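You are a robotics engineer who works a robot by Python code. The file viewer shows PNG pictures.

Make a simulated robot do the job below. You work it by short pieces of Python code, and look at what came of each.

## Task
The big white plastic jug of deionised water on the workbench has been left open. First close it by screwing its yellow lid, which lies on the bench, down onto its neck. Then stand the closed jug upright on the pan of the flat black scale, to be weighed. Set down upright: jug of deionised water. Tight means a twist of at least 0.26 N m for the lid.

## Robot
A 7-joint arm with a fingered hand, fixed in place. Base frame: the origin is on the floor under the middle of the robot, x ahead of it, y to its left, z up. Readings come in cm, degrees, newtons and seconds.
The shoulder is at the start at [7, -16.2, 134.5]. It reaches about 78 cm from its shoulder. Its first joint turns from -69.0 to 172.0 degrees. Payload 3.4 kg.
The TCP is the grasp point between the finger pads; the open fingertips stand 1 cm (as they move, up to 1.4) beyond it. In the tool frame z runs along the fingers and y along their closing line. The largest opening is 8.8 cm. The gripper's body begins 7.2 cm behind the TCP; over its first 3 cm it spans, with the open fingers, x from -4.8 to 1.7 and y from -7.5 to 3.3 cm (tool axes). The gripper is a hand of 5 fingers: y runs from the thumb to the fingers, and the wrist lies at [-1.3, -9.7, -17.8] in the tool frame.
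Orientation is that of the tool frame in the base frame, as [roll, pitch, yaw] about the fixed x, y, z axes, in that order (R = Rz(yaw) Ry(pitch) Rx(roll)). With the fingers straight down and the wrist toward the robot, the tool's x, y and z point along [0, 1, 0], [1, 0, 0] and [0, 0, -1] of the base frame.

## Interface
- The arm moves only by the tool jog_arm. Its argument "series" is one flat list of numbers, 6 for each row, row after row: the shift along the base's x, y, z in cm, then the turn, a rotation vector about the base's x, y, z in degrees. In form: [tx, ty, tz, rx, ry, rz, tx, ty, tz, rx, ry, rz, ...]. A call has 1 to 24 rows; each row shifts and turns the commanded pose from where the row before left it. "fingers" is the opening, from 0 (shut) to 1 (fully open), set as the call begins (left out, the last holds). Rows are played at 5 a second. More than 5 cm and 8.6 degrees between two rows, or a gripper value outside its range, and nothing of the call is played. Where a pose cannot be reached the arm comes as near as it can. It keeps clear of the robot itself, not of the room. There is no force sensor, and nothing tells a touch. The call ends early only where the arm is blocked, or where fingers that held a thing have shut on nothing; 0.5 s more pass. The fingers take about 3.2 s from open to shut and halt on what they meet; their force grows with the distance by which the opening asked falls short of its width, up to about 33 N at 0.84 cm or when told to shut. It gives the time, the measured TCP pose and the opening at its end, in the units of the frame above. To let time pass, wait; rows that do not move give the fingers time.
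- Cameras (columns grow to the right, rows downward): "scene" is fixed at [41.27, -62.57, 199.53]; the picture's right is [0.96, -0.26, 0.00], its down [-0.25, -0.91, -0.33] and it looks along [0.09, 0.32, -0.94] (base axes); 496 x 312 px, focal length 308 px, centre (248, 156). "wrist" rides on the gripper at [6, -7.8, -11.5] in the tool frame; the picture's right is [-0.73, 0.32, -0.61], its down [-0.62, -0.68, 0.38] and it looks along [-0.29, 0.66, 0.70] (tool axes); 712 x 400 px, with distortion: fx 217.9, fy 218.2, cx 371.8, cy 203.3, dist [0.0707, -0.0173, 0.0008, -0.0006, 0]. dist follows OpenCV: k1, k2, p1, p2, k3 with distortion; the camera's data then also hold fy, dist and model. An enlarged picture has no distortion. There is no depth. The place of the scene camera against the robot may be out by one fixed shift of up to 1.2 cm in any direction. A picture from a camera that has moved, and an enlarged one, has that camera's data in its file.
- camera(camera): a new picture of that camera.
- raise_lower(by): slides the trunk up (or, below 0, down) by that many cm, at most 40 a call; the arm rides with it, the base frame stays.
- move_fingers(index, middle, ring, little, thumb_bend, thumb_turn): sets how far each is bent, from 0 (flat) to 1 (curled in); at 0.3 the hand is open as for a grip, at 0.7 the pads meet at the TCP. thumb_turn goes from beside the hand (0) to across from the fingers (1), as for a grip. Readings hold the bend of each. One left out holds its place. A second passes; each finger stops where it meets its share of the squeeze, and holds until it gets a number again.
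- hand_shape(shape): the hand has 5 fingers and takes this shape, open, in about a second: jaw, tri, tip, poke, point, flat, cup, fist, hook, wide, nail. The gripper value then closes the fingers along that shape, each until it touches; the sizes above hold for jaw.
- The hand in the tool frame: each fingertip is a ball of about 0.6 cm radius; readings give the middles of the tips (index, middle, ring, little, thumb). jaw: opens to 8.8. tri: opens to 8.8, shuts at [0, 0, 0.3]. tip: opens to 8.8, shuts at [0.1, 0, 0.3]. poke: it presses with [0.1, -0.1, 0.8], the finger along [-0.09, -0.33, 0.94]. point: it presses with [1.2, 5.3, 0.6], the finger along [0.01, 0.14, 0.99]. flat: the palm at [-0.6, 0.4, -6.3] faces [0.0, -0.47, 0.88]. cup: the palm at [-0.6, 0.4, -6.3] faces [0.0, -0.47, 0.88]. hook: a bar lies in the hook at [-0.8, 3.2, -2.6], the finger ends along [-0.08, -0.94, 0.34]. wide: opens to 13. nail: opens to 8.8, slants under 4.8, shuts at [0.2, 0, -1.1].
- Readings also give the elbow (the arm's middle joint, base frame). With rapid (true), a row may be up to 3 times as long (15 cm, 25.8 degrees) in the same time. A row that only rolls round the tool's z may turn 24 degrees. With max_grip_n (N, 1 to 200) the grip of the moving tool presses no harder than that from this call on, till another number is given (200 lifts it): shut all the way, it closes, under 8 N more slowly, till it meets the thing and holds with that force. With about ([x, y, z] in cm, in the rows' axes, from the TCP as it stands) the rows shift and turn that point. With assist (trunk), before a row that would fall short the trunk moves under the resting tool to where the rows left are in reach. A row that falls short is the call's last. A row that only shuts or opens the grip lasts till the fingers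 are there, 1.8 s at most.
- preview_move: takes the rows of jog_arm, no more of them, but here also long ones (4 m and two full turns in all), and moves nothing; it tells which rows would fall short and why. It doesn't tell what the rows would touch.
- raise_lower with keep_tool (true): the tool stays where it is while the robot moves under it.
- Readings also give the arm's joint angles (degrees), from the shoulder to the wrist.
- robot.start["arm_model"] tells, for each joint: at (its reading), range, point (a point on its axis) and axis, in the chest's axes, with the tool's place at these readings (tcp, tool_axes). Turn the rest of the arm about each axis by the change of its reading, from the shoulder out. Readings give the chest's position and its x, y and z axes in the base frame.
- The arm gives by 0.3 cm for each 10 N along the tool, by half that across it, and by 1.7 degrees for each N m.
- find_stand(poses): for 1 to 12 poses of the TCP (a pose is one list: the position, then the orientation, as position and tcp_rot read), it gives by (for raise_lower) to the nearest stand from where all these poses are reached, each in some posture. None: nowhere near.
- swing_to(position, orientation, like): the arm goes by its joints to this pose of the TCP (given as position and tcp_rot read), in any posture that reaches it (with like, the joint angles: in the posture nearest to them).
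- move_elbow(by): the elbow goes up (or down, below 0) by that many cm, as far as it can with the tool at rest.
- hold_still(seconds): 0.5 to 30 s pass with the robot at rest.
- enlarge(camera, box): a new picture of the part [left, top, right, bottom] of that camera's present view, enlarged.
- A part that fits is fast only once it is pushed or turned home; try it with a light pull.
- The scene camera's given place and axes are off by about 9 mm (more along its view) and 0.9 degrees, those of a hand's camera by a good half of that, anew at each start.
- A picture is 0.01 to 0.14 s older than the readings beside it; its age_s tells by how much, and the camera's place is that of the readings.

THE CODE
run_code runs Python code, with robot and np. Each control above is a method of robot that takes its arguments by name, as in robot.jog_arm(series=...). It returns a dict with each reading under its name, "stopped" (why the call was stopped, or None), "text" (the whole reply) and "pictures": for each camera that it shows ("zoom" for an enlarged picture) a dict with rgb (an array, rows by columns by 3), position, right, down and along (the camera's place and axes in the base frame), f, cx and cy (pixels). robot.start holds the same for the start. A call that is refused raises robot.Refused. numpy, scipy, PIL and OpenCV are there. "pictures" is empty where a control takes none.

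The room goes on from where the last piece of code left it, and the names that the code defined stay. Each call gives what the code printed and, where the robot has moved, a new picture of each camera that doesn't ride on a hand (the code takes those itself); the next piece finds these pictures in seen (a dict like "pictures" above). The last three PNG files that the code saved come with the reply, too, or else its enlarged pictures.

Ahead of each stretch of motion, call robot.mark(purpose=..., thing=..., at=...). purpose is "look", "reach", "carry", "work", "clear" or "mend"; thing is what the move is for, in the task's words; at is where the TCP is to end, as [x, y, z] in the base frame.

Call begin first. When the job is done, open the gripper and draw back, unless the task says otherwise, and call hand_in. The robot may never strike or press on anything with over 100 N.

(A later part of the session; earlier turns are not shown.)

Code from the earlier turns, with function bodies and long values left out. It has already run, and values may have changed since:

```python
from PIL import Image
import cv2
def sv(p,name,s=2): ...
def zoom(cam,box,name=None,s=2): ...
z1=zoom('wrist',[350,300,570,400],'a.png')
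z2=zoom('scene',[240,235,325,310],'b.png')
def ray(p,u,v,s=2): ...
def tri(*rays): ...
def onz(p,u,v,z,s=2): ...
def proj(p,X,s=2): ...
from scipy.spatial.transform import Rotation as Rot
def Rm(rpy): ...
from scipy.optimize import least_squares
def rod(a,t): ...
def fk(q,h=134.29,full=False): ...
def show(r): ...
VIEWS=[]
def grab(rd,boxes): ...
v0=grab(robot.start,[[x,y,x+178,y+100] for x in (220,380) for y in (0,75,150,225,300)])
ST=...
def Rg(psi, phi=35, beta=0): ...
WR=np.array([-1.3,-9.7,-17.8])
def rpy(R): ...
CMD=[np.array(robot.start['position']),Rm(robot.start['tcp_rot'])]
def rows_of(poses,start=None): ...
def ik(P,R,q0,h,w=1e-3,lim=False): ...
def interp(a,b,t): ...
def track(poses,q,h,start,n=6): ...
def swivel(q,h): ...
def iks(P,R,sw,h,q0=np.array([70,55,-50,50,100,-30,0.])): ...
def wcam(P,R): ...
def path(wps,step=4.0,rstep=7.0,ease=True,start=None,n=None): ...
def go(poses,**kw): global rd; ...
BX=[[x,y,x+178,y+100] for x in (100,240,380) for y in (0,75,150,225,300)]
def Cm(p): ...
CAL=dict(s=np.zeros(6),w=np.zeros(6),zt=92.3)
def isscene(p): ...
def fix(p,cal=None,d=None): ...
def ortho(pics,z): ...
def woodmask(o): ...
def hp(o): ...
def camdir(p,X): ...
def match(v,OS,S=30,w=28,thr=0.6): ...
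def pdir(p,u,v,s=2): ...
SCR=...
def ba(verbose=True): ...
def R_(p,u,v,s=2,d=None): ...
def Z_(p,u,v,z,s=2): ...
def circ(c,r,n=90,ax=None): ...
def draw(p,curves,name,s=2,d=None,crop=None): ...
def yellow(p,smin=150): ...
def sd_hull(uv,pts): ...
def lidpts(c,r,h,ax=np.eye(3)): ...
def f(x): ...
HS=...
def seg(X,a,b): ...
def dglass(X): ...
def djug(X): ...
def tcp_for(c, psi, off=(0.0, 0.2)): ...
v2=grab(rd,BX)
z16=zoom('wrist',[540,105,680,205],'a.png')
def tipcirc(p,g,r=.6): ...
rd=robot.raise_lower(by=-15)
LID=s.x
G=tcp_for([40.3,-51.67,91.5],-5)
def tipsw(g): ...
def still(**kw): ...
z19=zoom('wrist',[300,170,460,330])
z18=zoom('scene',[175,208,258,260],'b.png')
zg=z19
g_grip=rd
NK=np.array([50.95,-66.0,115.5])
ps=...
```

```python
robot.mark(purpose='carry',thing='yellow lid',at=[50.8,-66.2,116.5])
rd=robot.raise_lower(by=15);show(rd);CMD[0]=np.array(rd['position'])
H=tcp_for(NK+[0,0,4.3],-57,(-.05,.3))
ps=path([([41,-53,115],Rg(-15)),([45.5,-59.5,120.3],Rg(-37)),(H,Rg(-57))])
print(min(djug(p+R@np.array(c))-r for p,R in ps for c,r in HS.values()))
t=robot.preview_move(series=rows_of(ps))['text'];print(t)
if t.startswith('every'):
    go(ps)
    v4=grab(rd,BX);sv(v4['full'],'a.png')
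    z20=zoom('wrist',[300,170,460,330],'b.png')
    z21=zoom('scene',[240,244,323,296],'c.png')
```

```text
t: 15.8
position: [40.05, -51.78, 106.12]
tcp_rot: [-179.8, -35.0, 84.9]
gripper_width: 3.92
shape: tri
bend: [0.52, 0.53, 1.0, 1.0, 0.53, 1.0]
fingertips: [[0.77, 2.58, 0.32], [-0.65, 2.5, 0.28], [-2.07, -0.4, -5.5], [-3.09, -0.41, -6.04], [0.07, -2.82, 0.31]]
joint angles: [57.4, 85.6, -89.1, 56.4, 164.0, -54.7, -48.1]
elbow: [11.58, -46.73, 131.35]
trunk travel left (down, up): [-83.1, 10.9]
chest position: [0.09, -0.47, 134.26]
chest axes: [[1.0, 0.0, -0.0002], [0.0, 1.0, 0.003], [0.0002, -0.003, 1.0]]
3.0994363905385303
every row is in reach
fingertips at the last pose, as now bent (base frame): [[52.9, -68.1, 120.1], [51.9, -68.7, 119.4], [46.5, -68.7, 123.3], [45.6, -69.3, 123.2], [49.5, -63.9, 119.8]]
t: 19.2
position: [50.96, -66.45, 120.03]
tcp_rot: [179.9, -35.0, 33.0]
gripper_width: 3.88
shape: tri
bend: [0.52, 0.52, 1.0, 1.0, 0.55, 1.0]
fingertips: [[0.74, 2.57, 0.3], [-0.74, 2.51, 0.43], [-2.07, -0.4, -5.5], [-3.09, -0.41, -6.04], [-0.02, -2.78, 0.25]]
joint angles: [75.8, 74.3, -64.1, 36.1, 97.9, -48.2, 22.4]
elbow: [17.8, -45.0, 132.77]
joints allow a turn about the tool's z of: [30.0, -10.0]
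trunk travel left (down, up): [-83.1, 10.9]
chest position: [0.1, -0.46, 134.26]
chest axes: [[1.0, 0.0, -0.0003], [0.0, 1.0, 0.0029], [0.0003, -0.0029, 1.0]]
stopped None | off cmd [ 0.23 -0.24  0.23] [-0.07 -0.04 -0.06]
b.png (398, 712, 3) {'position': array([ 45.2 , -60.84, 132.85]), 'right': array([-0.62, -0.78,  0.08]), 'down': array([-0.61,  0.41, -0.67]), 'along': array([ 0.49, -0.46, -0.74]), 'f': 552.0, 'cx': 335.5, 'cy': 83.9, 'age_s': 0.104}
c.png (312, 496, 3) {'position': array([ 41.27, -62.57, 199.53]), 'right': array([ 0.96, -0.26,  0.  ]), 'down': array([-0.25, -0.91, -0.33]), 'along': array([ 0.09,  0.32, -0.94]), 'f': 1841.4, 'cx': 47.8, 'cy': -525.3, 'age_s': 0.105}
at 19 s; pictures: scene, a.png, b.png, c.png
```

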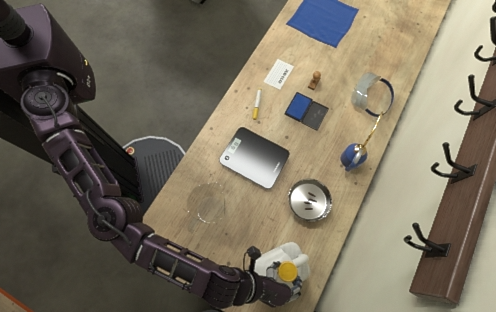

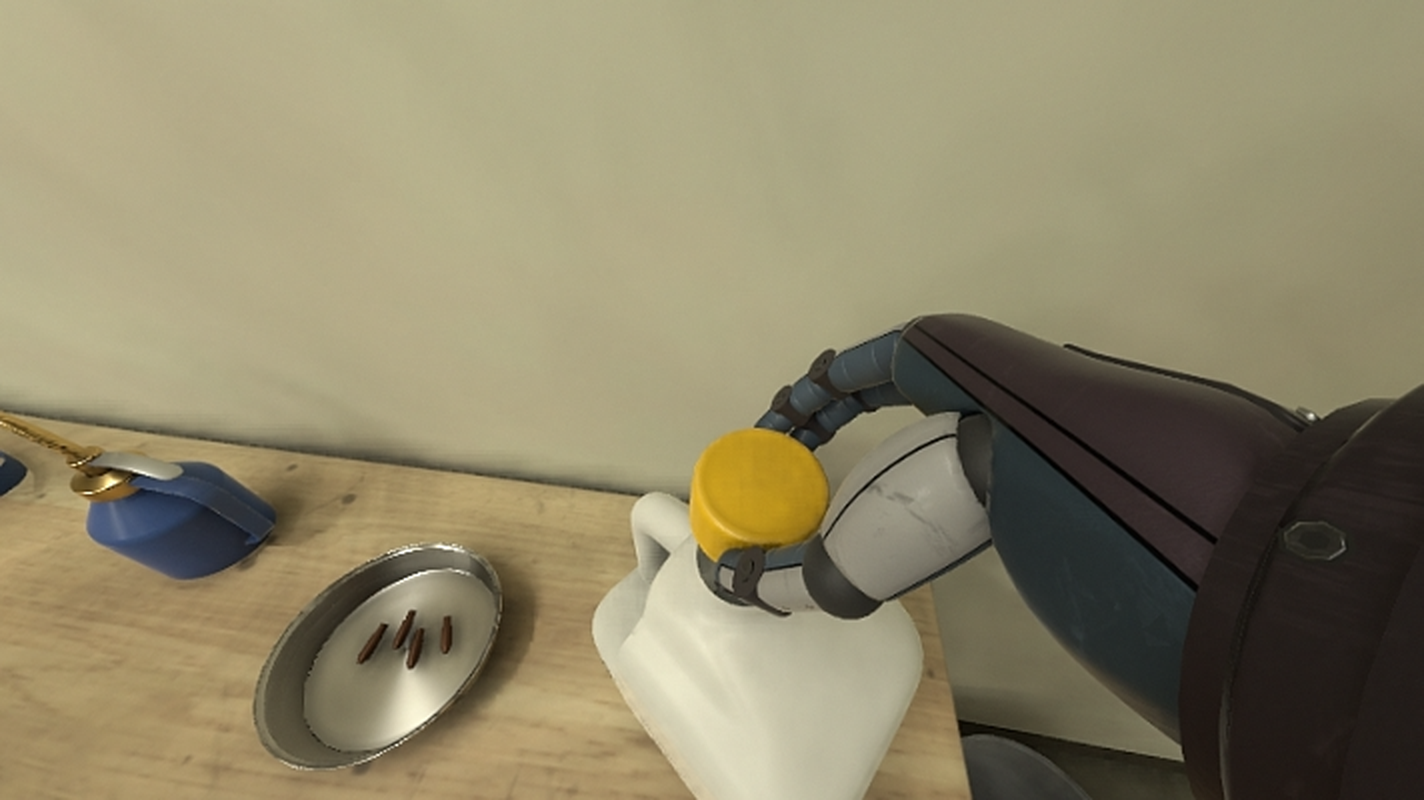

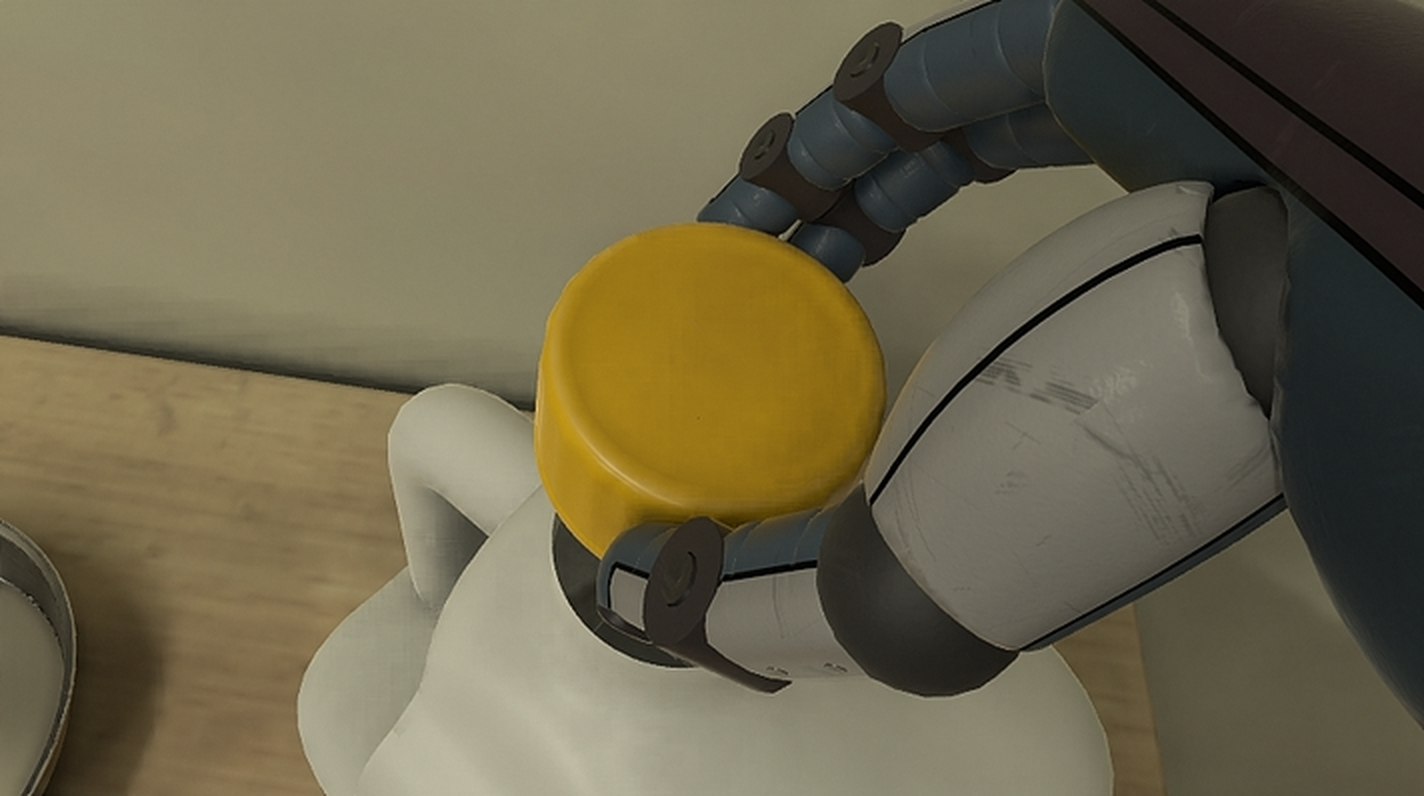

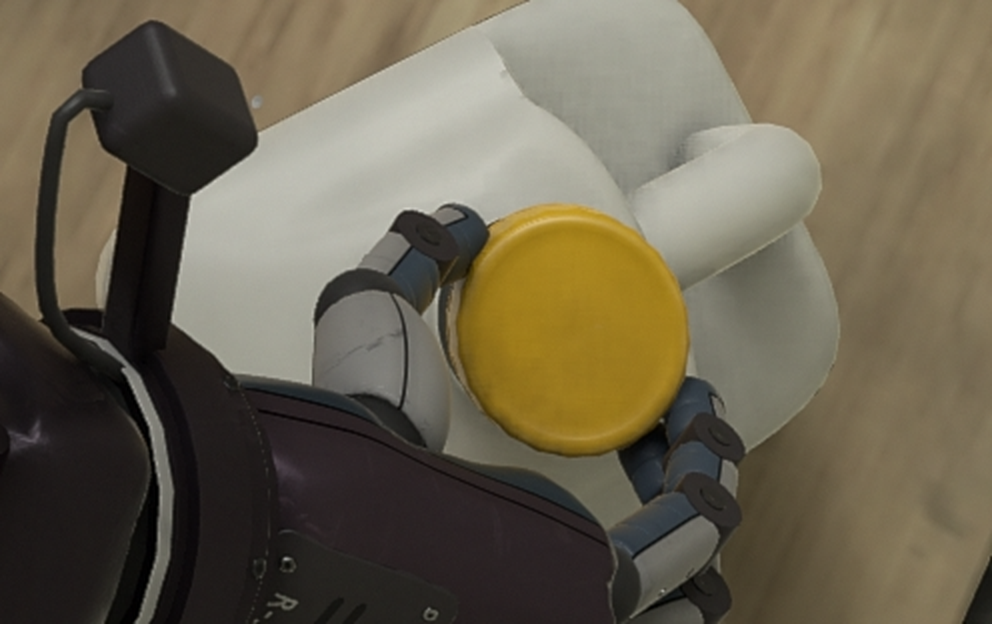

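```python
SCR.append((v4['rd'],z21,{0:(430,613),3:(288,565)}))
OS=ortho(ST,CAL['zt'])
for v in VIEWS: match(v,OS,S=8,thr=.55)
ba()
# neck rim points
NO=[(z2,None,[(445,296),(583,296),(514,222),(514,371)]),
    (z16,v2['d'],[(447,208),(470,179),(540,166),(650,184),(800,239),(900,296),(967,378),(940,408),(870,414),(750,393),(600,341),(490,270)]),
    (z20,v4['d'],[(552,537),(562,585),(600,638),(660,667)]),(z21,None,[(439,315),(446,362)]),
    (z1,v0['d'],[(1214,527),(1250,672),(1200,560),(1263,640)])]
def fn(x): return np.concatenate([sd_hull(proj(fix(p,d=d),circ(x[:3],x[3],180),2),np.array(c,float))/(2*p['f'])*((x[:3]-p['position'])@p['along']) for p,d,c in NO])
s=least_squares(fn,np.r_[NK,2.1]);print('neck',s.x,s.fun);NK=s.x[:3]
def axm(a,b): return Rot.from_rotvec([a,b,0],degrees=True).as_matrix()
def lidpts(c,r,h,ax=np.eye(3),e=.25):
    c=np.array(c);u=ax[:,2]
    return np.vstack([circ(c,r,ax=ax),circ(c+u*(h-e),r,ax=ax),circ(c+u*(h-.3*e),r-.3*e,ax=ax),circ(c+u*h,r-e,ax=ax)])
def hullpts(p,smin=150):
    c=yellow(p,smin);d=sd_hull(c,c);return c[d>-1.2][::2]
def fitlid(views,x0,r=2.35,h=2.25,tilt=True,prior=6):
    ob=[(p,d,hullpts(p)) for p,d in views]
    def g(x):
        a=axm(*x[3:5])
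        return np.r_[np.concatenate([(sd_hull(proj(fix(p,d=d),lidpts(x[:3],r,h,a),1),c)+.3) for p,d,c in ob]),x[3:5]/(prior if tilt else .001)]
    s=least_squares(g,np.r_[x0,0,0],loss='cauchy',f_scale=.7);print('lid fit',s.x,np.median(abs(s.fun)));return s.x
xg=fitlid([(zg,None),(z18,None)],LID[:3])
print('in hand at grip',Rot.from_euler('z',5,degrees=True).apply(xg[:3]-g_grip['position']))
x=fitlid([(z20,v4['d']),(z21,None)],np.array(rd['position'])-[0,0,1.5])
print('in hand now',Rot.from_euler('z',57,degrees=True).apply(x[:3]-rd['position']))
draw(z20,[lidpts(x[:3],2.35,2.25,axm(*x[3:])),circ(NK,2.11)],'a.png',d=v4['d']);draw(z21,[lidpts(x[:3],2.35,2.25,axm(*x[3:])),circ(NK,2.11)],'b.png')
```

```text
113 [-0.14  0.03  0.  ]
96 [0.17 0.01 0.  ]
98 [-0.18 -0.06  0.  ]
70 [-0.01  0.27  0.  ]
3 [-0.26 -0.14  0.  ]
{'s': array([ 0.38, -0.28,  1.  ,  0.13,  0.54,  0.24]), 'w': array([-0.83, -0.12, -0.39,  0.35, -0.48,  0.34]), 'zt': np.float64(89.87950911271929), 'sc': array([[ -0.12,   0.18,  -9.6 ],
       [ -2.56,   0.17,  -9.57],
       [ -2.54,  -2.34, -11.32],
       [ -0.08,  -2.32, -11.45]])} 
sd [0.13 0.16 0.19 0.06 0.08 0.05 0.05 0.07 0.13 0.05 0.05 0.06 0.11] 
dv [[-0.01  0.02 -0.01 -0.02  0.05  0.04]
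 [ 0.08  0.    0.02  0.02 -0.09 -0.07]
 [-0.02 -0.01 -0.01  0.02  0.03 -0.06]
 [-0.03  0.01  0.03  0.06 -0.02  0.07]
 [-0.03 -0.01 -0.02 -0.04  0.08 -0.  ]] 
res [np.float64(0.015632382824598175), np.float64(0.014632946865782129), np.float64(0.012523196585460255), np.float64(0.01679072518997155), np.float64(0.03570843297527792)] [ 0.05 -0.03  0.06 -0.02  0.07 -0.01 -0.06  0.05 -0.06  0.04 -0.08  0.01
 -0.04  0.01 -0.   -0.02 -0.   -0.03  0.02 -0.    0.01 -0.    0.02  0.01] [-0.12 -0.04 -0.17 -0.14 -0.12 -0.09 -0.06  0.08 -0.11  0.02 -0.04  0.12
 -0.06  0.08 -0.11  0.02 -0.04  0.12 -0.06  0.08 -0.11  0.02 -0.04  0.12
 -0.03 -0.02 -0.01 -0.01]
neck [ 51.04 -66.08 115.39   2.09] [ 0.07 -0.04 -0.01  0.09  0.04  0.03  0.04  0.02 -0.01 -0.03 -0.05 -0.03
 -0.02 -0.02  0.01  0.   -0.01 -0.05 -0.04  0.   -0.03  0.05  0.03 -0.03
 -0.01 -0.  ]
lid fit [ 40.23 -51.77  89.74   0.95   0.98] 0.6109295433444402
in hand at grip [ 0.04  0.25 -1.66]
lid fit [ 51.27 -66.32 118.41  -1.2   -6.67] 0.8891230489214308
in hand now [ 0.06  0.33 -1.62]
at 19 s; pictures: a.png, b.png
```

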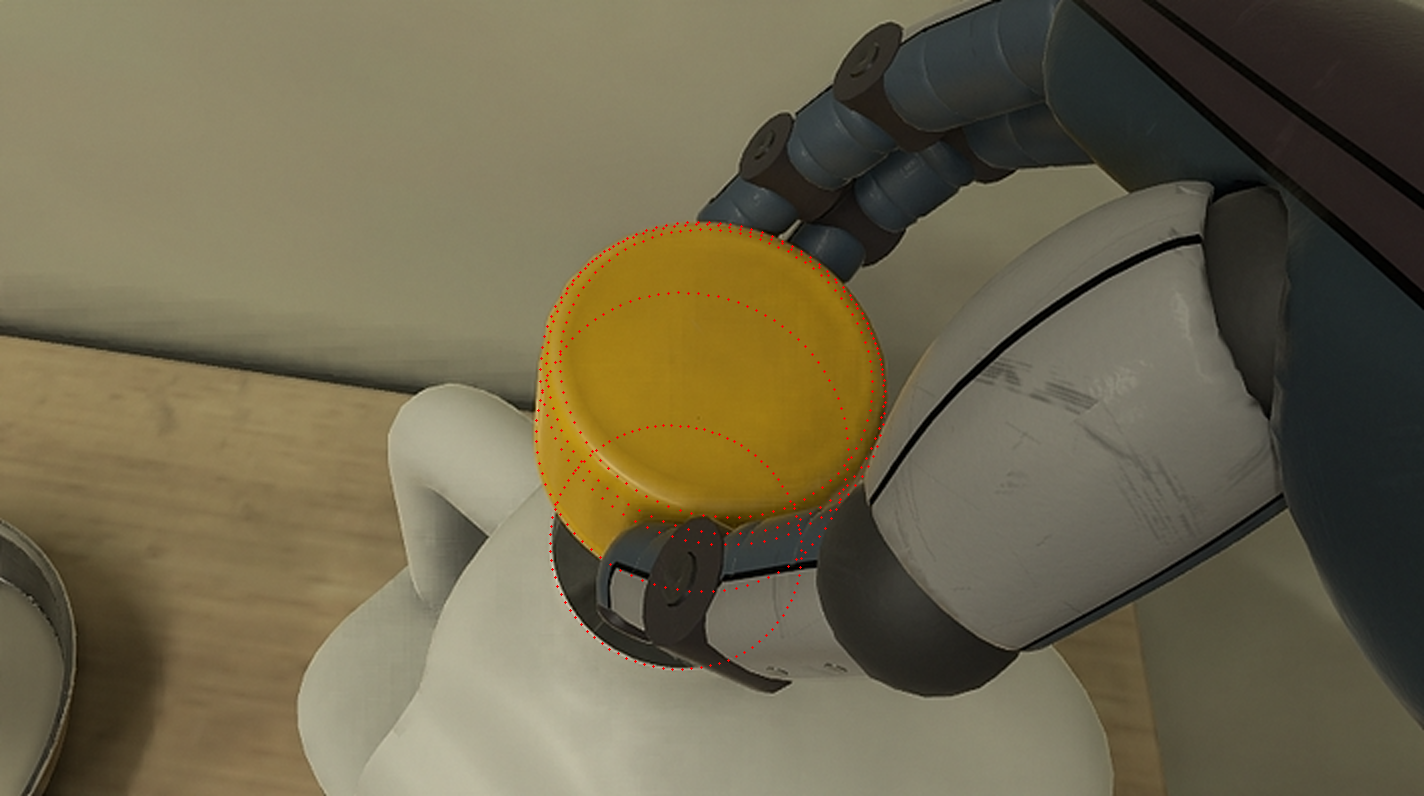

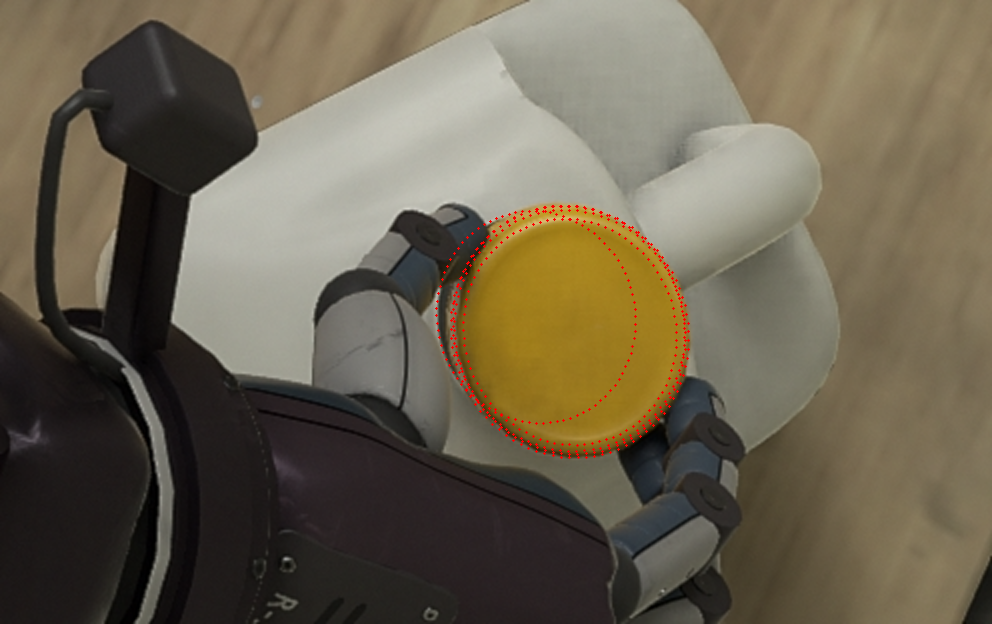

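```python
from scipy.ndimage import map_coordinates
def edgepts(p,c0,angs,rmin,rmax,s=2):
    a=p['rgb'].astype(float);sat=(a[...,0]-a[...,2])/(a[...,0]+8)
    out=[]
    for t in np.radians(angs):
        r=np.arange(rmin,rmax,.25);u=(c0[0]+r*np.cos(t))/s-.5;v=(c0[1]-r*np.sin(t))/s-.5
        y=map_coordinates(sat,[v,u],order=1)
        k=np.where(y>0.68)[0]
        if len(k)==0 or k[-1]>=len(r)-24 or k[-1]<24: continue
        k=k[-1]
        col=np.stack([map_coordinates(a[...,i],[v,u],order=1) for i in range(3)],1)
        ci,co=col[k-20:k-12].mean(0),col[k+14:k+22].mean(0);w=np.clip((col[k-12:k+14]-co)@(ci-co)/((ci-co)@(ci-co)),0,1)
        rr=r[k-12]+(w.sum()-.5)*.25
        out.append([c0[0]+rr*np.cos(t),c0[1]-rr*np.sin(t)])
    return np.array(out)
E=[(zg,None,edgepts(zg,(715,390),range(0,232,3),120,230)),(z18,None,edgepts(z18,(693,320),list(range(35,172,4))+list(range(225,275,4)),55,120)),
   (z20,v4['d'],edgepts(z20,(712,393),range(0,232,3),120,230)),(z21,None,edgepts(z21,(573,330),list(range(-15,125,4))+list(range(165,290,4)),85,160))]
def lid2(c,sh,ax=np.eye(3)):
    rb,rt,e,h=sh;c=np.array(c);u=ax[:,2]
    return np.vstack([circ(c,rb,ax=ax),circ(c+u*(h-e),rt,ax=ax),circ(c+u*(h-.3*e),rt-.3*e,ax=ax),circ(c+u*h,rt-e,ax=ax)])
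def g(x):
    sh=x[:4];A=lid2(x[4:7],sh);B=lid2(x[7:10],sh,axm(*x[10:12]))
    return np.r_[np.concatenate([sd_hull(proj(fix(p,d=d),P,2),c) for (p,d,c),P in zip(E,(A,A,B,B))]),(sh-[2.35,2.33,.25,2.25])/[.1,.1,.1,.03]]
s=least_squares(g,np.r_[2.35,2.33,.25,2.25,xg[:3],x[:3],0,0],loss='soft_l1');print(s.x,np.median(abs(s.fun)),np.sqrt(np.diag(np.linalg.inv(s.jac.T@s.jac))))
SH=s.x[:4];xg=s.x[4:7];x=s.x[7:12]
print(Rot.from_euler('z',5,degrees=True).apply(xg-g_grip['position']),Rot.from_euler('z',57,degrees=True).apply(x[:3]-rd['position']))
ims=[]
for p in (zg,z20):
    im=cv2.resize(p['rgb'],None,fx=4,fy=4,interpolation=cv2.INTER_CUBIC)
    for c,col in ((E[0][2],(255,0,0)),(E[2][2],(0,0,255))):
        for u,v in c: cv2.circle(im,(int(2*u),int(2*v)),2,col,-1)
    ims.append(im[400:1200,1020:1820])
Image.fromarray(np.hstack(ims)).save('a.png')
```

```text
[  2.29   2.27   0.     2.43  40.24 -51.79  89.49  51.2  -66.3  118.19
  -1.    -3.3 ] 1.5201115303610067 [0.01 0.01 0.05 0.05 0.02 0.   0.   0.02 0.02 0.02 0.48 0.48]
[ 0.05  0.23 -1.91] [ 0.01  0.29 -1.84]
at 19 s; pictures: a.png
```

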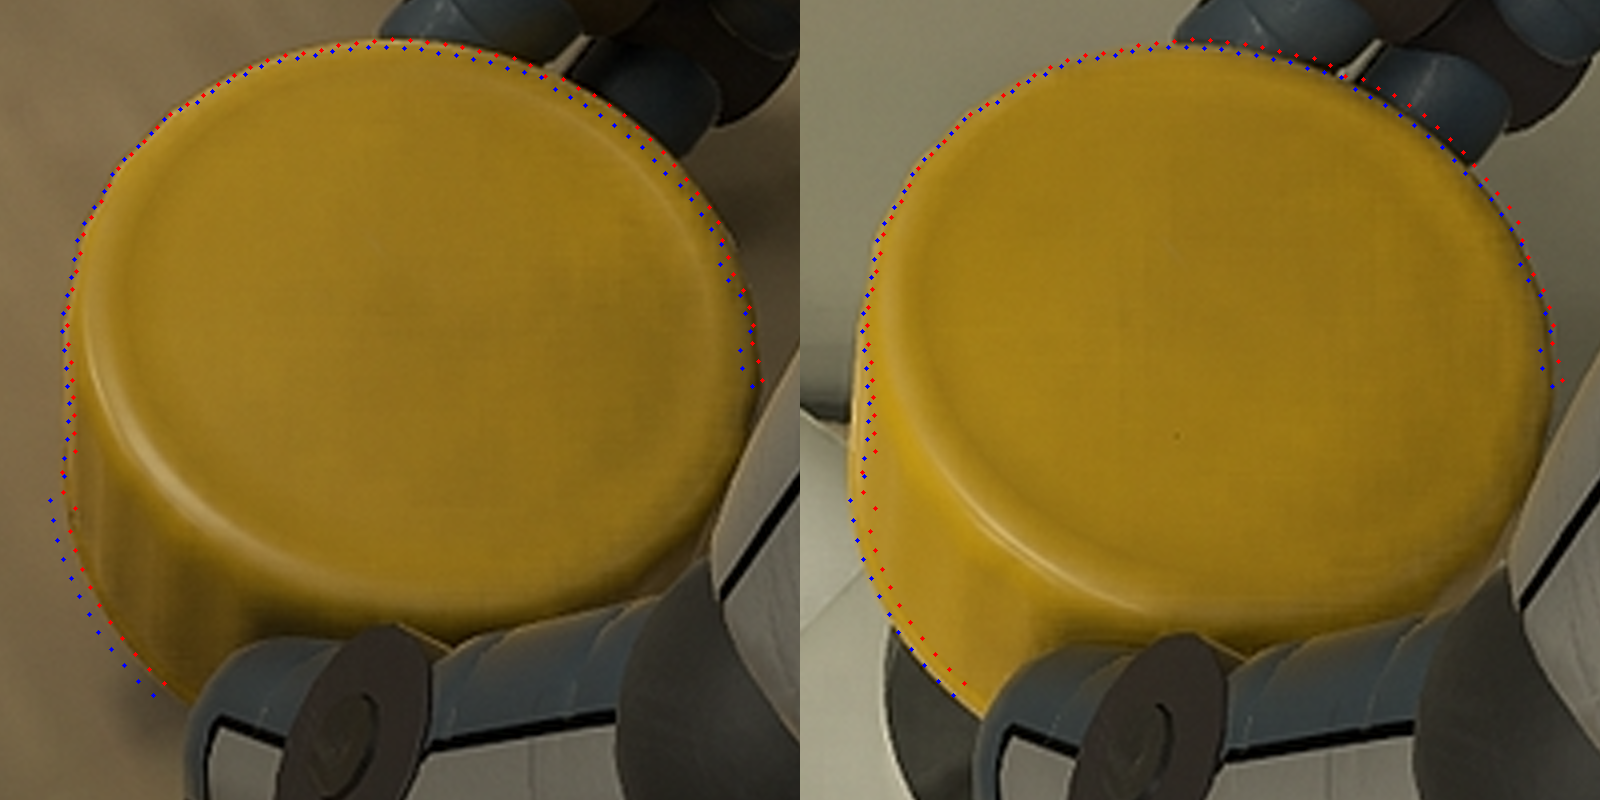

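```python
Rc=Rot.from_rotvec([-0.2,2.0,0],degrees=True).as_matrix()
lb=np.array([51.2,-66.3,118.45]);off=lb-np.array(rd['position'])
sh=(NK+[0,0,-0.35]-Rc@off)-np.array(rd['position']);print(sh)
P0=CMD[0].copy();R1=Rc@CMD[1]
ps=[(P0+sh*[.6,.6,.3],interp(tuple(CMD),(P0,R1),.6)[1]),(P0+sh*[1,1,.6],R1),(P0+sh*[1,1,.8],R1),(P0+sh*[1,1,.92],R1),(P0+sh,R1)]
go(ps)
def look(names=('a.png','b.png')):
    global zw,zs
    zw=robot.enlarge(camera='wrist',box=[300,170,460,330])['pictures']['zoom'];zs=robot.enlarge(camera='scene',box=[240,244,323,296])['pictures']['zoom']
    sv(zw,names[0]);sv(zs,names[1]);HIST.append((rd,zw,zs))
HIST=[]
look()
x=fitlid([(zw,None),(zs,None)],np.array(rd['position'])-[0,0,1.5]);print(x[:3]-NK,x[:3]-rd['position'])
```

```text
[-0.11  0.22 -3.41]
t: 20.5
position: [50.58, -66.08, 117.4]
tcp_rot: [-179.8, -33.5, 32.6]
gripper_width: 3.96
shape: tri
bend: [0.52, 0.53, 1.0, 1.0, 0.55, 0.99]
fingertips: [[0.87, 2.55, 0.26], [-0.56, 2.49, 0.23], [-2.07, -0.4, -5.5], [-3.09, -0.41, -6.04], [0.09, -2.87, 0.18]]
joint angles: [71.2, 73.7, -63.8, 35.8, 99.4, -45.5, 21.9]
elbow: [17.7, -44.92, 131.68]
joints allow a turn about the tool's z of: [30.0, -10.0]
trunk travel left (down, up): [-83.1, 10.9]
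chest position: [-0.07, 0.03, 134.26]
chest axes: [[1.0, 0.0001, 0.0012], [-0.0001, 1.0, 0.0003], [-0.0012, -0.0003, 1.0]]
stopped None | off cmd [-0.04 -0.1   1.01] [-0.48 -0.65 -0.28]
lid fit [ 51.16 -66.05 116.13  -5.97  -4.96] 0.9950716314415002
[0.13 0.03 0.74] [ 0.58  0.03 -1.27]
at 21 s; pictures: scene, a.png, b.png
```

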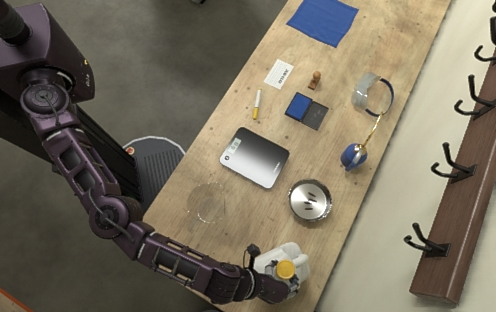

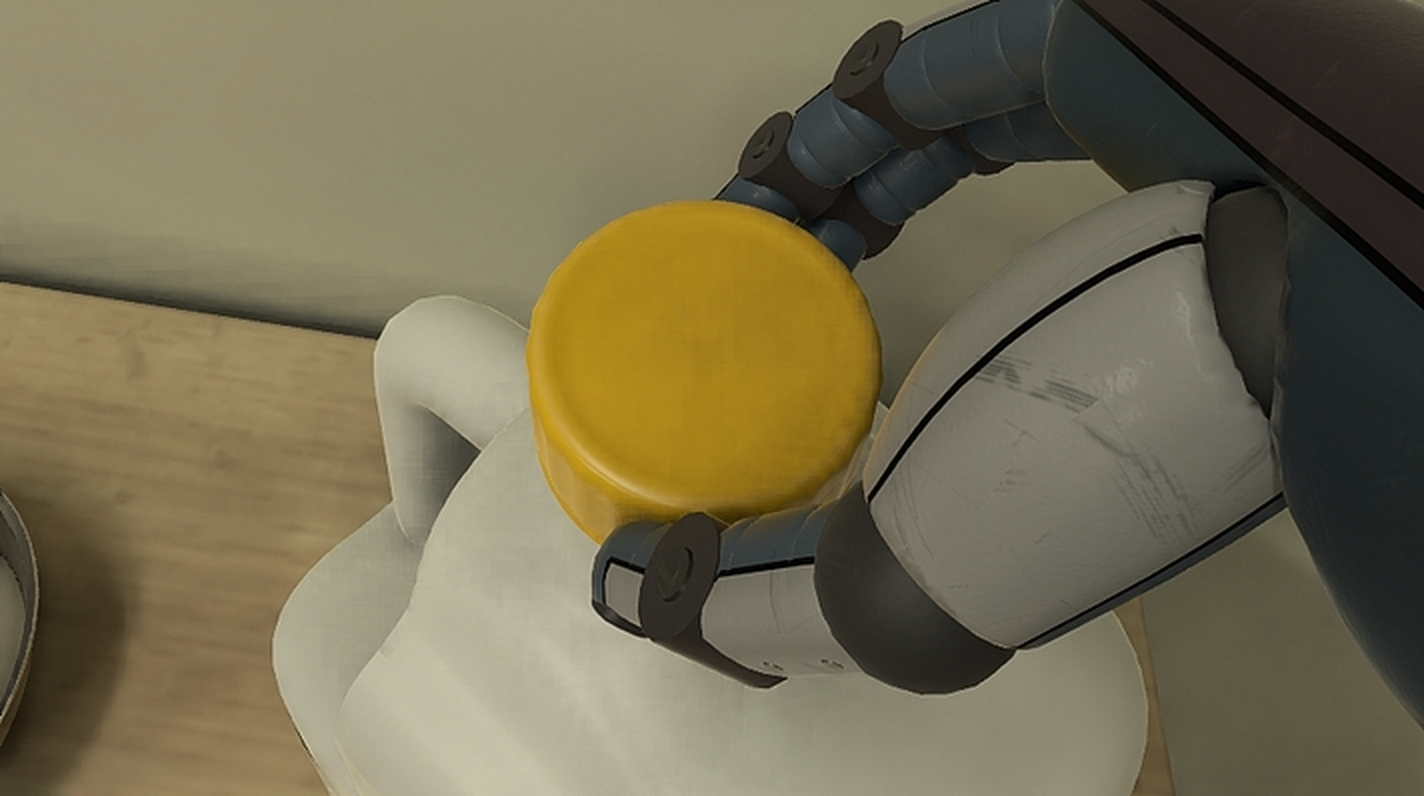

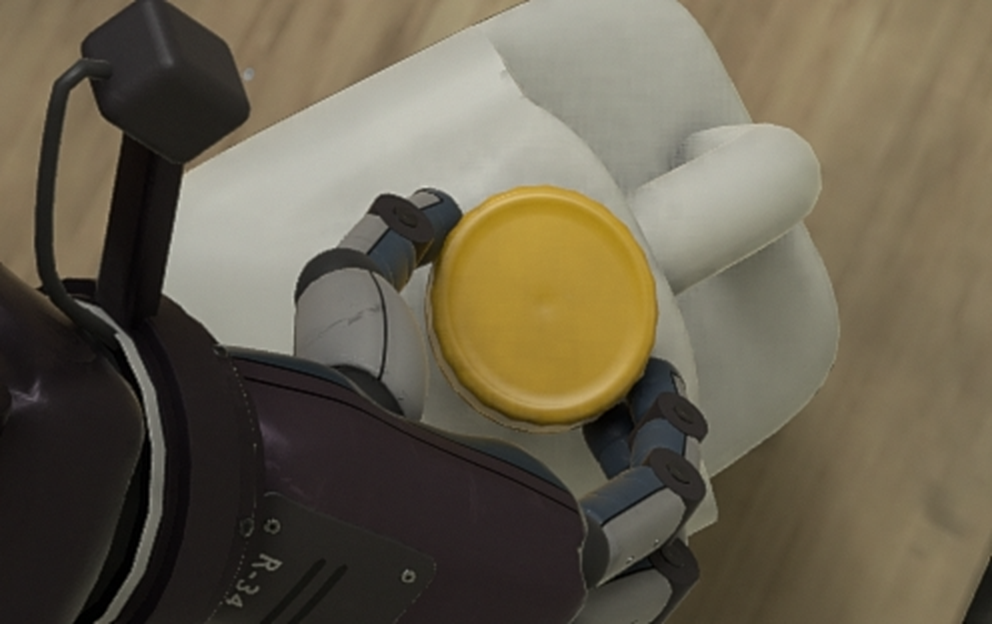

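```python
za=zoom('wrist',[325,205,443,290],'a.png')
def edge2(p,c0,angs,rmin,rmax,s=2,thr=.45):
    # outermost yellow, for a grey or white background
    a=cv2.GaussianBlur(p['rgb'].astype(float),(0,0),.5);ch=(a[...,0]-a[...,2])/(a[...,0]+8);out=[]
    for t in np.radians(angs):
        r=np.arange(rmin,rmax,.25);y=map_coordinates(ch,[(c0[1]-r*np.sin(t))/s-.5,(c0[0]+r*np.cos(t))/s-.5],order=1)
        k=np.where(y<thr)[0]
        if len(k) and k[0]>0: out.append([c0[0]+r[k[0]]*np.cos(t),c0[1]-r[k[0]]*np.sin(t)])
    return np.array(out)
def fit2(E,x0,sh=(2.35,2.35,.25,2.25),name=None):
    def g(x): return np.concatenate([sd_hull(proj(fix(p,d=d),lid2(x[:3],sh,axm(*x[3:5])),2),c) for p,d,c in E])
    s=least_squares(g,np.r_[x0,0,0],loss='soft_l1');print(s.x,np.median(abs(s.fun)),'rel neck',s.x[:3]-NK)
    if name:
        ims=[]
        for p,d,c in E:
            im=cv2.resize(p['rgb'],None,fx=4,fy=4,interpolation=cv2.INTER_CUBIC);A=axm(*s.x[3:5])
            for u,v in proj(fix(p,d=d),np.vstack([circ(s.x[:3],sh[0],ax=A),circ(s.x[:3]+A[:,2]*(sh[3]-.1),sh[1]-.08,ax=A)]),4): cv2.circle(im,(int(u),int(v)),1,(255,0,0),-1)
            for u,v in proj(fix(p,d=d),circ(NK,2.1),4): cv2.circle(im,(int(u),int(v)),1,(0,255,0),-1)
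            for u,v in c: cv2.circle(im,(int(2*u),int(2*v)),1,(0,0,255),-1)
            u,v=proj(fix(p),s.x[:3]+[0,0,1],4)[0].astype(int);v=min(max(v,420),im.shape[0]-420);ims.append(im[v-420:v+420,u-420:u+420])
        Image.fromarray(np.hstack(ims)).save(name)
    return s.x
xa=fit2([(z20,None,edge2(z20,(712,393),range(0,232,3),120,230,thr=.38)),(z21,None,edge2(z21,(573,330),list(range(-15,125,4))+list(range(165,290,4)),85,160,thr=.28))],lb,name='b.png')
xb=fit2([(zw,None,edge2(zw,(705,375),range(0,232,3),120,230,thr=.38)),(zs,None,edge2(zs,(543,308),list(range(-15,125,4))+list(range(165,285,4)),85,160,thr=.28))],NK+[0,0,.7],name='c.png')
```

```text
a.png (398, 712, 3) {'position': array([ 45.35, -60.38, 130.21]), 'right': array([-0.62, -0.78,  0.11]), 'down': array([-0.63,  0.41, -0.66]), 'along': array([ 0.47, -0.47, -0.74]), 'f': 1031.9, 'cx': 298.9, 'cy': -7.9, 'age_s': 0.105}
[ 51.13 -66.13 118.69   3.77  -2.34] 1.2561921018044586 rel neck [ 0.1  -0.05  3.3 ]
[ 50.99 -65.96 116.36  -5.93  -1.38] 0.8840345004181245 rel neck [-0.04  0.12  0.97]
at 21 s; pictures: a.png, b.png, c.png
```

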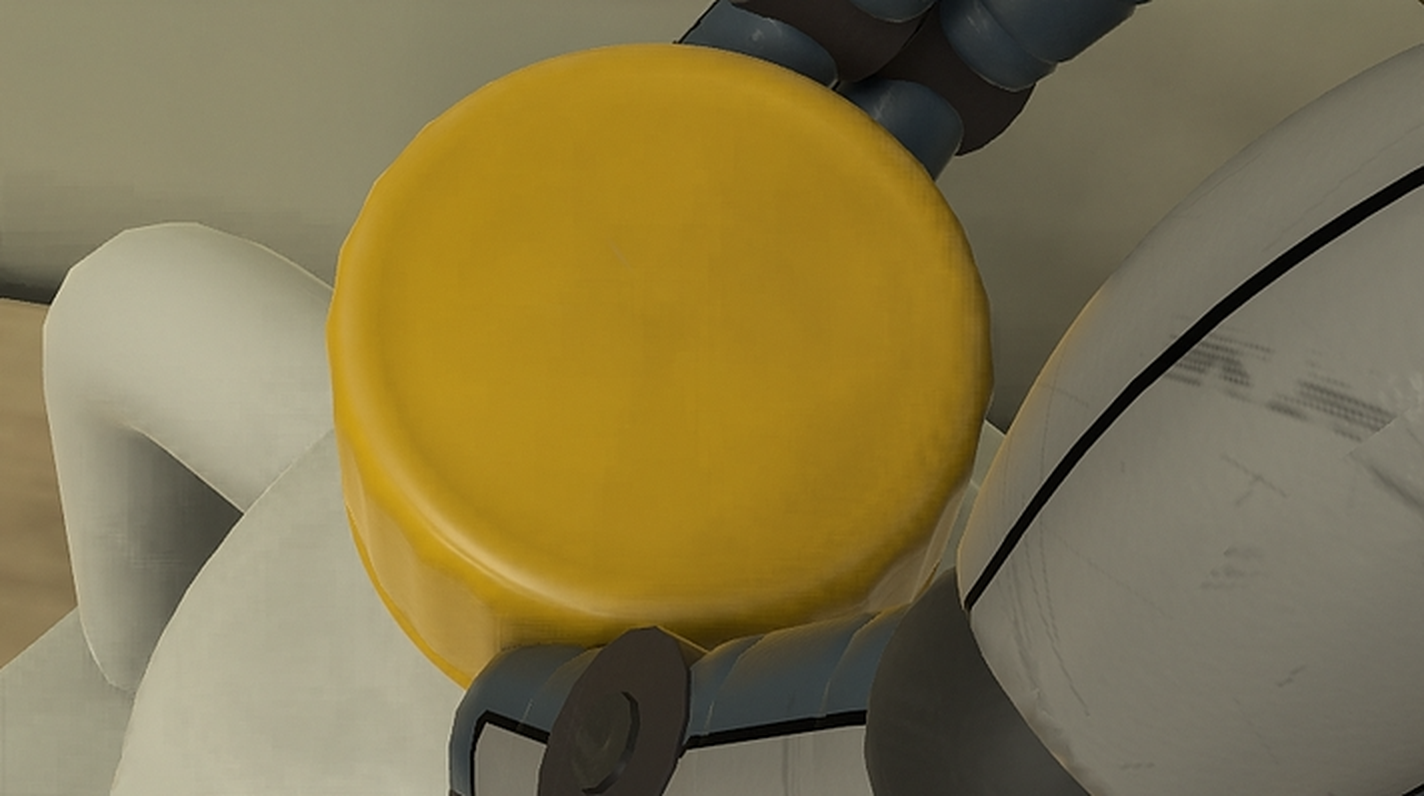

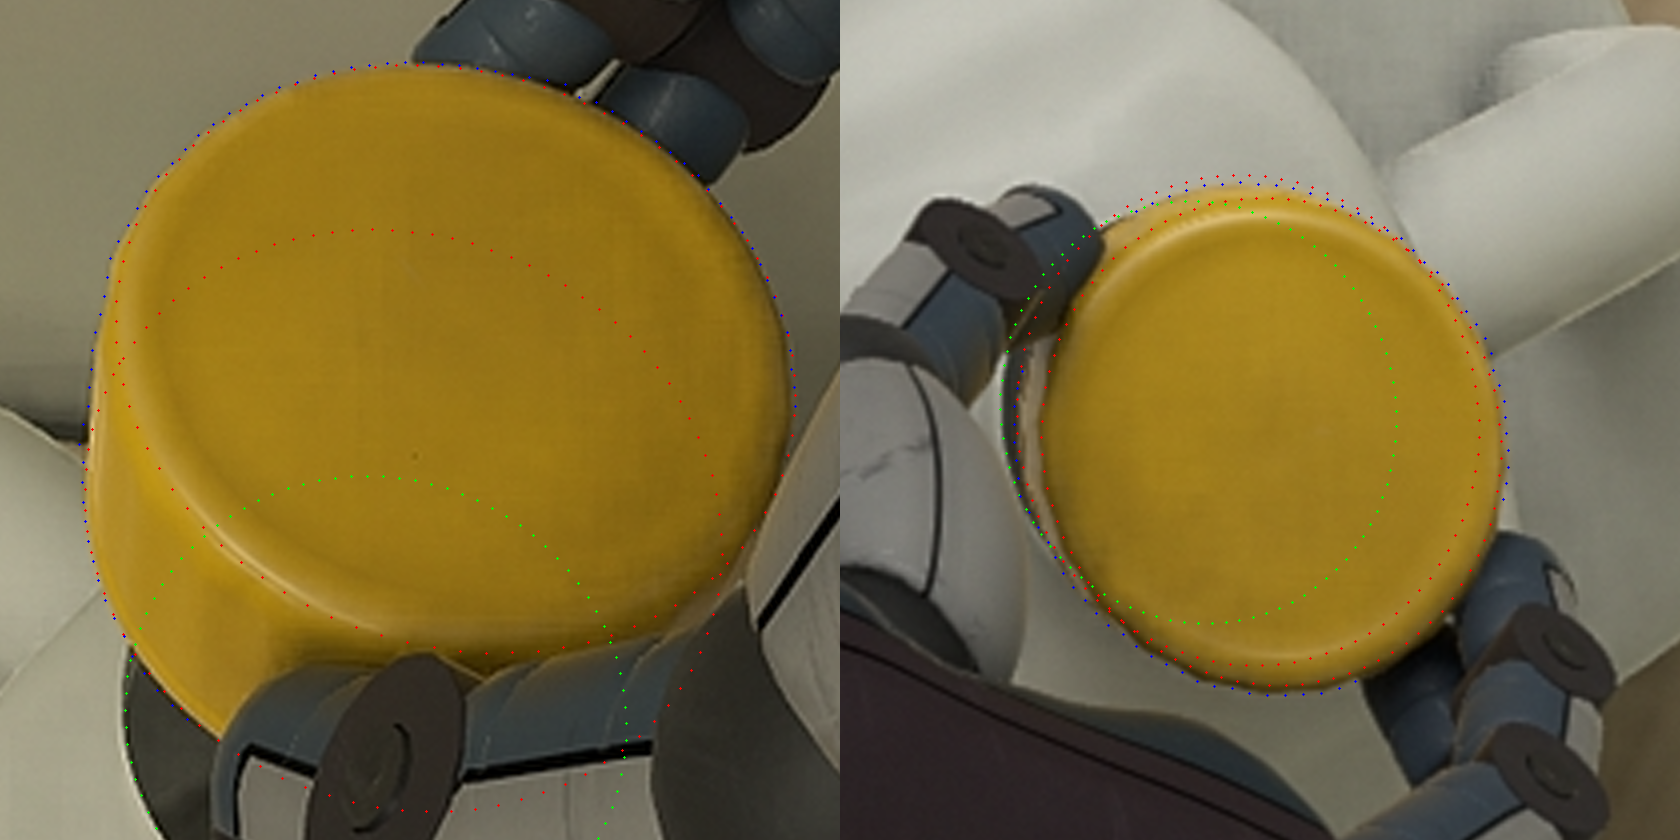

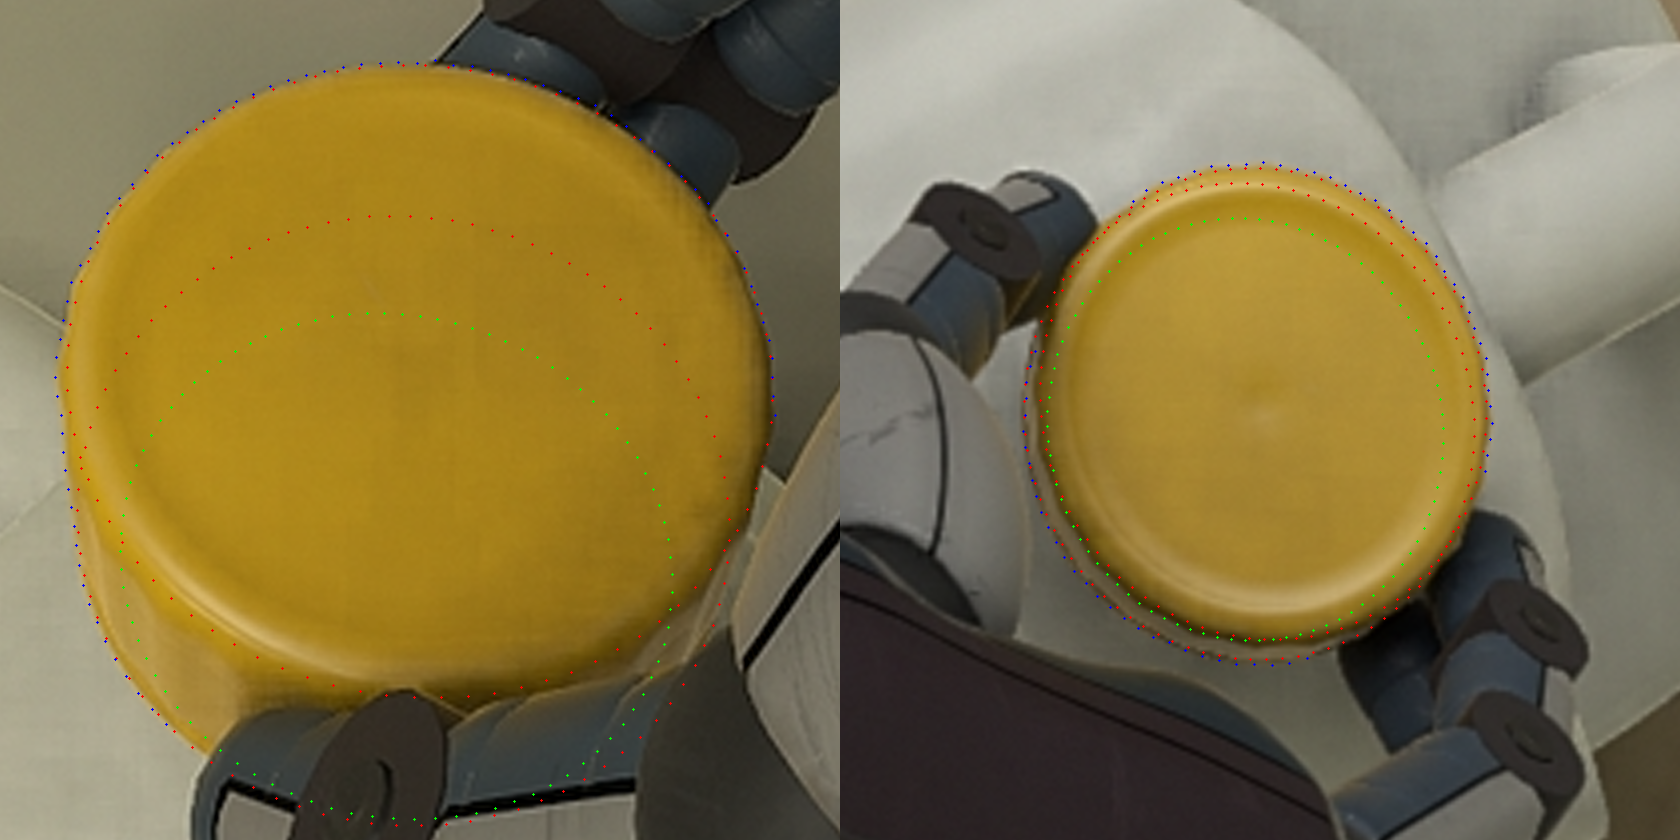

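```python
robot.mark(purpose='mend',thing='yellow lid',at=[50.6,-66.1,117.4])
P0=CMD[0].copy()
go([(P0+[0,0,.35],CMD[1]),(P0+[-.05,0,.68],CMD[1])])
look(('a.png','b.png'))
def fitnow(name='c.png',wa=range(0,232,3),sa=None):
    c=np.array(rd['position'])
    cw=yellow(zw).mean(0)*2;cs=yellow(zs).mean(0)*2
    ew=edge2(zw,cw,wa,110,230,thr=.38);es=edge2(zs,cs,sa or range(0,360,4),85,150,thr=.28)
    ew=ew[sd_hull(ew,ew)>-25];
    return fit2([(zw,None,ew),(zs,None,es)],NK+[0,0,.5],name=name)
x=fitnow(sa=list(range(-15,125,4))+list(range(165,285,4)))
still(fingers=0.66)
look(('a.png','b.png'));x=fitnow()
```

```text
t: 21.4
position: [50.67, -65.97, 117.73]
tcp_rot: [-179.3, -33.2, 32.4]
gripper_width: 3.88
shape: tri
bend: [0.52, 0.53, 1.0, 1.0, 0.55, 1.0]
fingertips: [[0.69, 2.55, 0.31], [-0.56, 2.49, 0.23], [-2.07, -0.4, -5.5], [-3.09, -0.41, -6.04], [0.06, -2.78, 0.21]]
joint angles: [72.0, 73.9, -64.0, 36.4, 98.3, -46.4, 22.8]
elbow: [17.77, -44.98, 132.08]
joints allow a turn about the tool's z of: [30.0, -10.0]
trunk travel left (down, up): [-83.1, 10.9]
chest position: [0.01, -0.14, 134.27]
chest axes: [[1.0, -0.0001, 0.0004], [0.0001, 1.0, 0.0015], [-0.0004, -0.0015, 1.0]]
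stopped None | off cmd [0.1  0.01 0.66] [-0.29 -0.17 -0.2 ]
[ 50.93 -65.99 116.39  -4.36  -0.82] 1.1600045696139318 rel neck [-0.11  0.1   1.01]
t: 22.8
position: [50.72, -66.01, 117.3]
tcp_rot: [-178.7, -32.9, 32.3]
gripper_width: 5.75
shape: tri
bend: [0.44, 0.43, 0.96, 0.97, 0.44, 0.99]
fingertips: [[0.61, 3.52, 0.34], [-0.78, 3.53, 0.23], [-2.07, -0.66, -4.85], [-2.92, -0.65, -5.24], [-0.05, -3.54, 0.17]]
joint angles: [71.8, 73.9, -64.2, 36.5, 98.2, -46.6, 23.0]
elbow: [17.77, -44.98, 132.08]
joints allow a turn about the tool's z of: [30.0, -10.0]
trunk travel left (down, up): [-83.1, 10.9]
chest position: [0.05, -0.37, 134.28]
chest axes: [[1.0, 0.0, -0.0004], [0.0, 1.0, 0.003], [0.0004, -0.003, 1.0]]
stopped None | off cmd [ 0.15 -0.03  0.23] [-0.02  0.35  0.03]
[ 50.92 -66.18 115.02  -0.36   0.69] 3.1277816426584764 rel neck [-0.12 -0.1  -0.37]
at 23 s; pictures: scene, a.png, b.png, c.png
```

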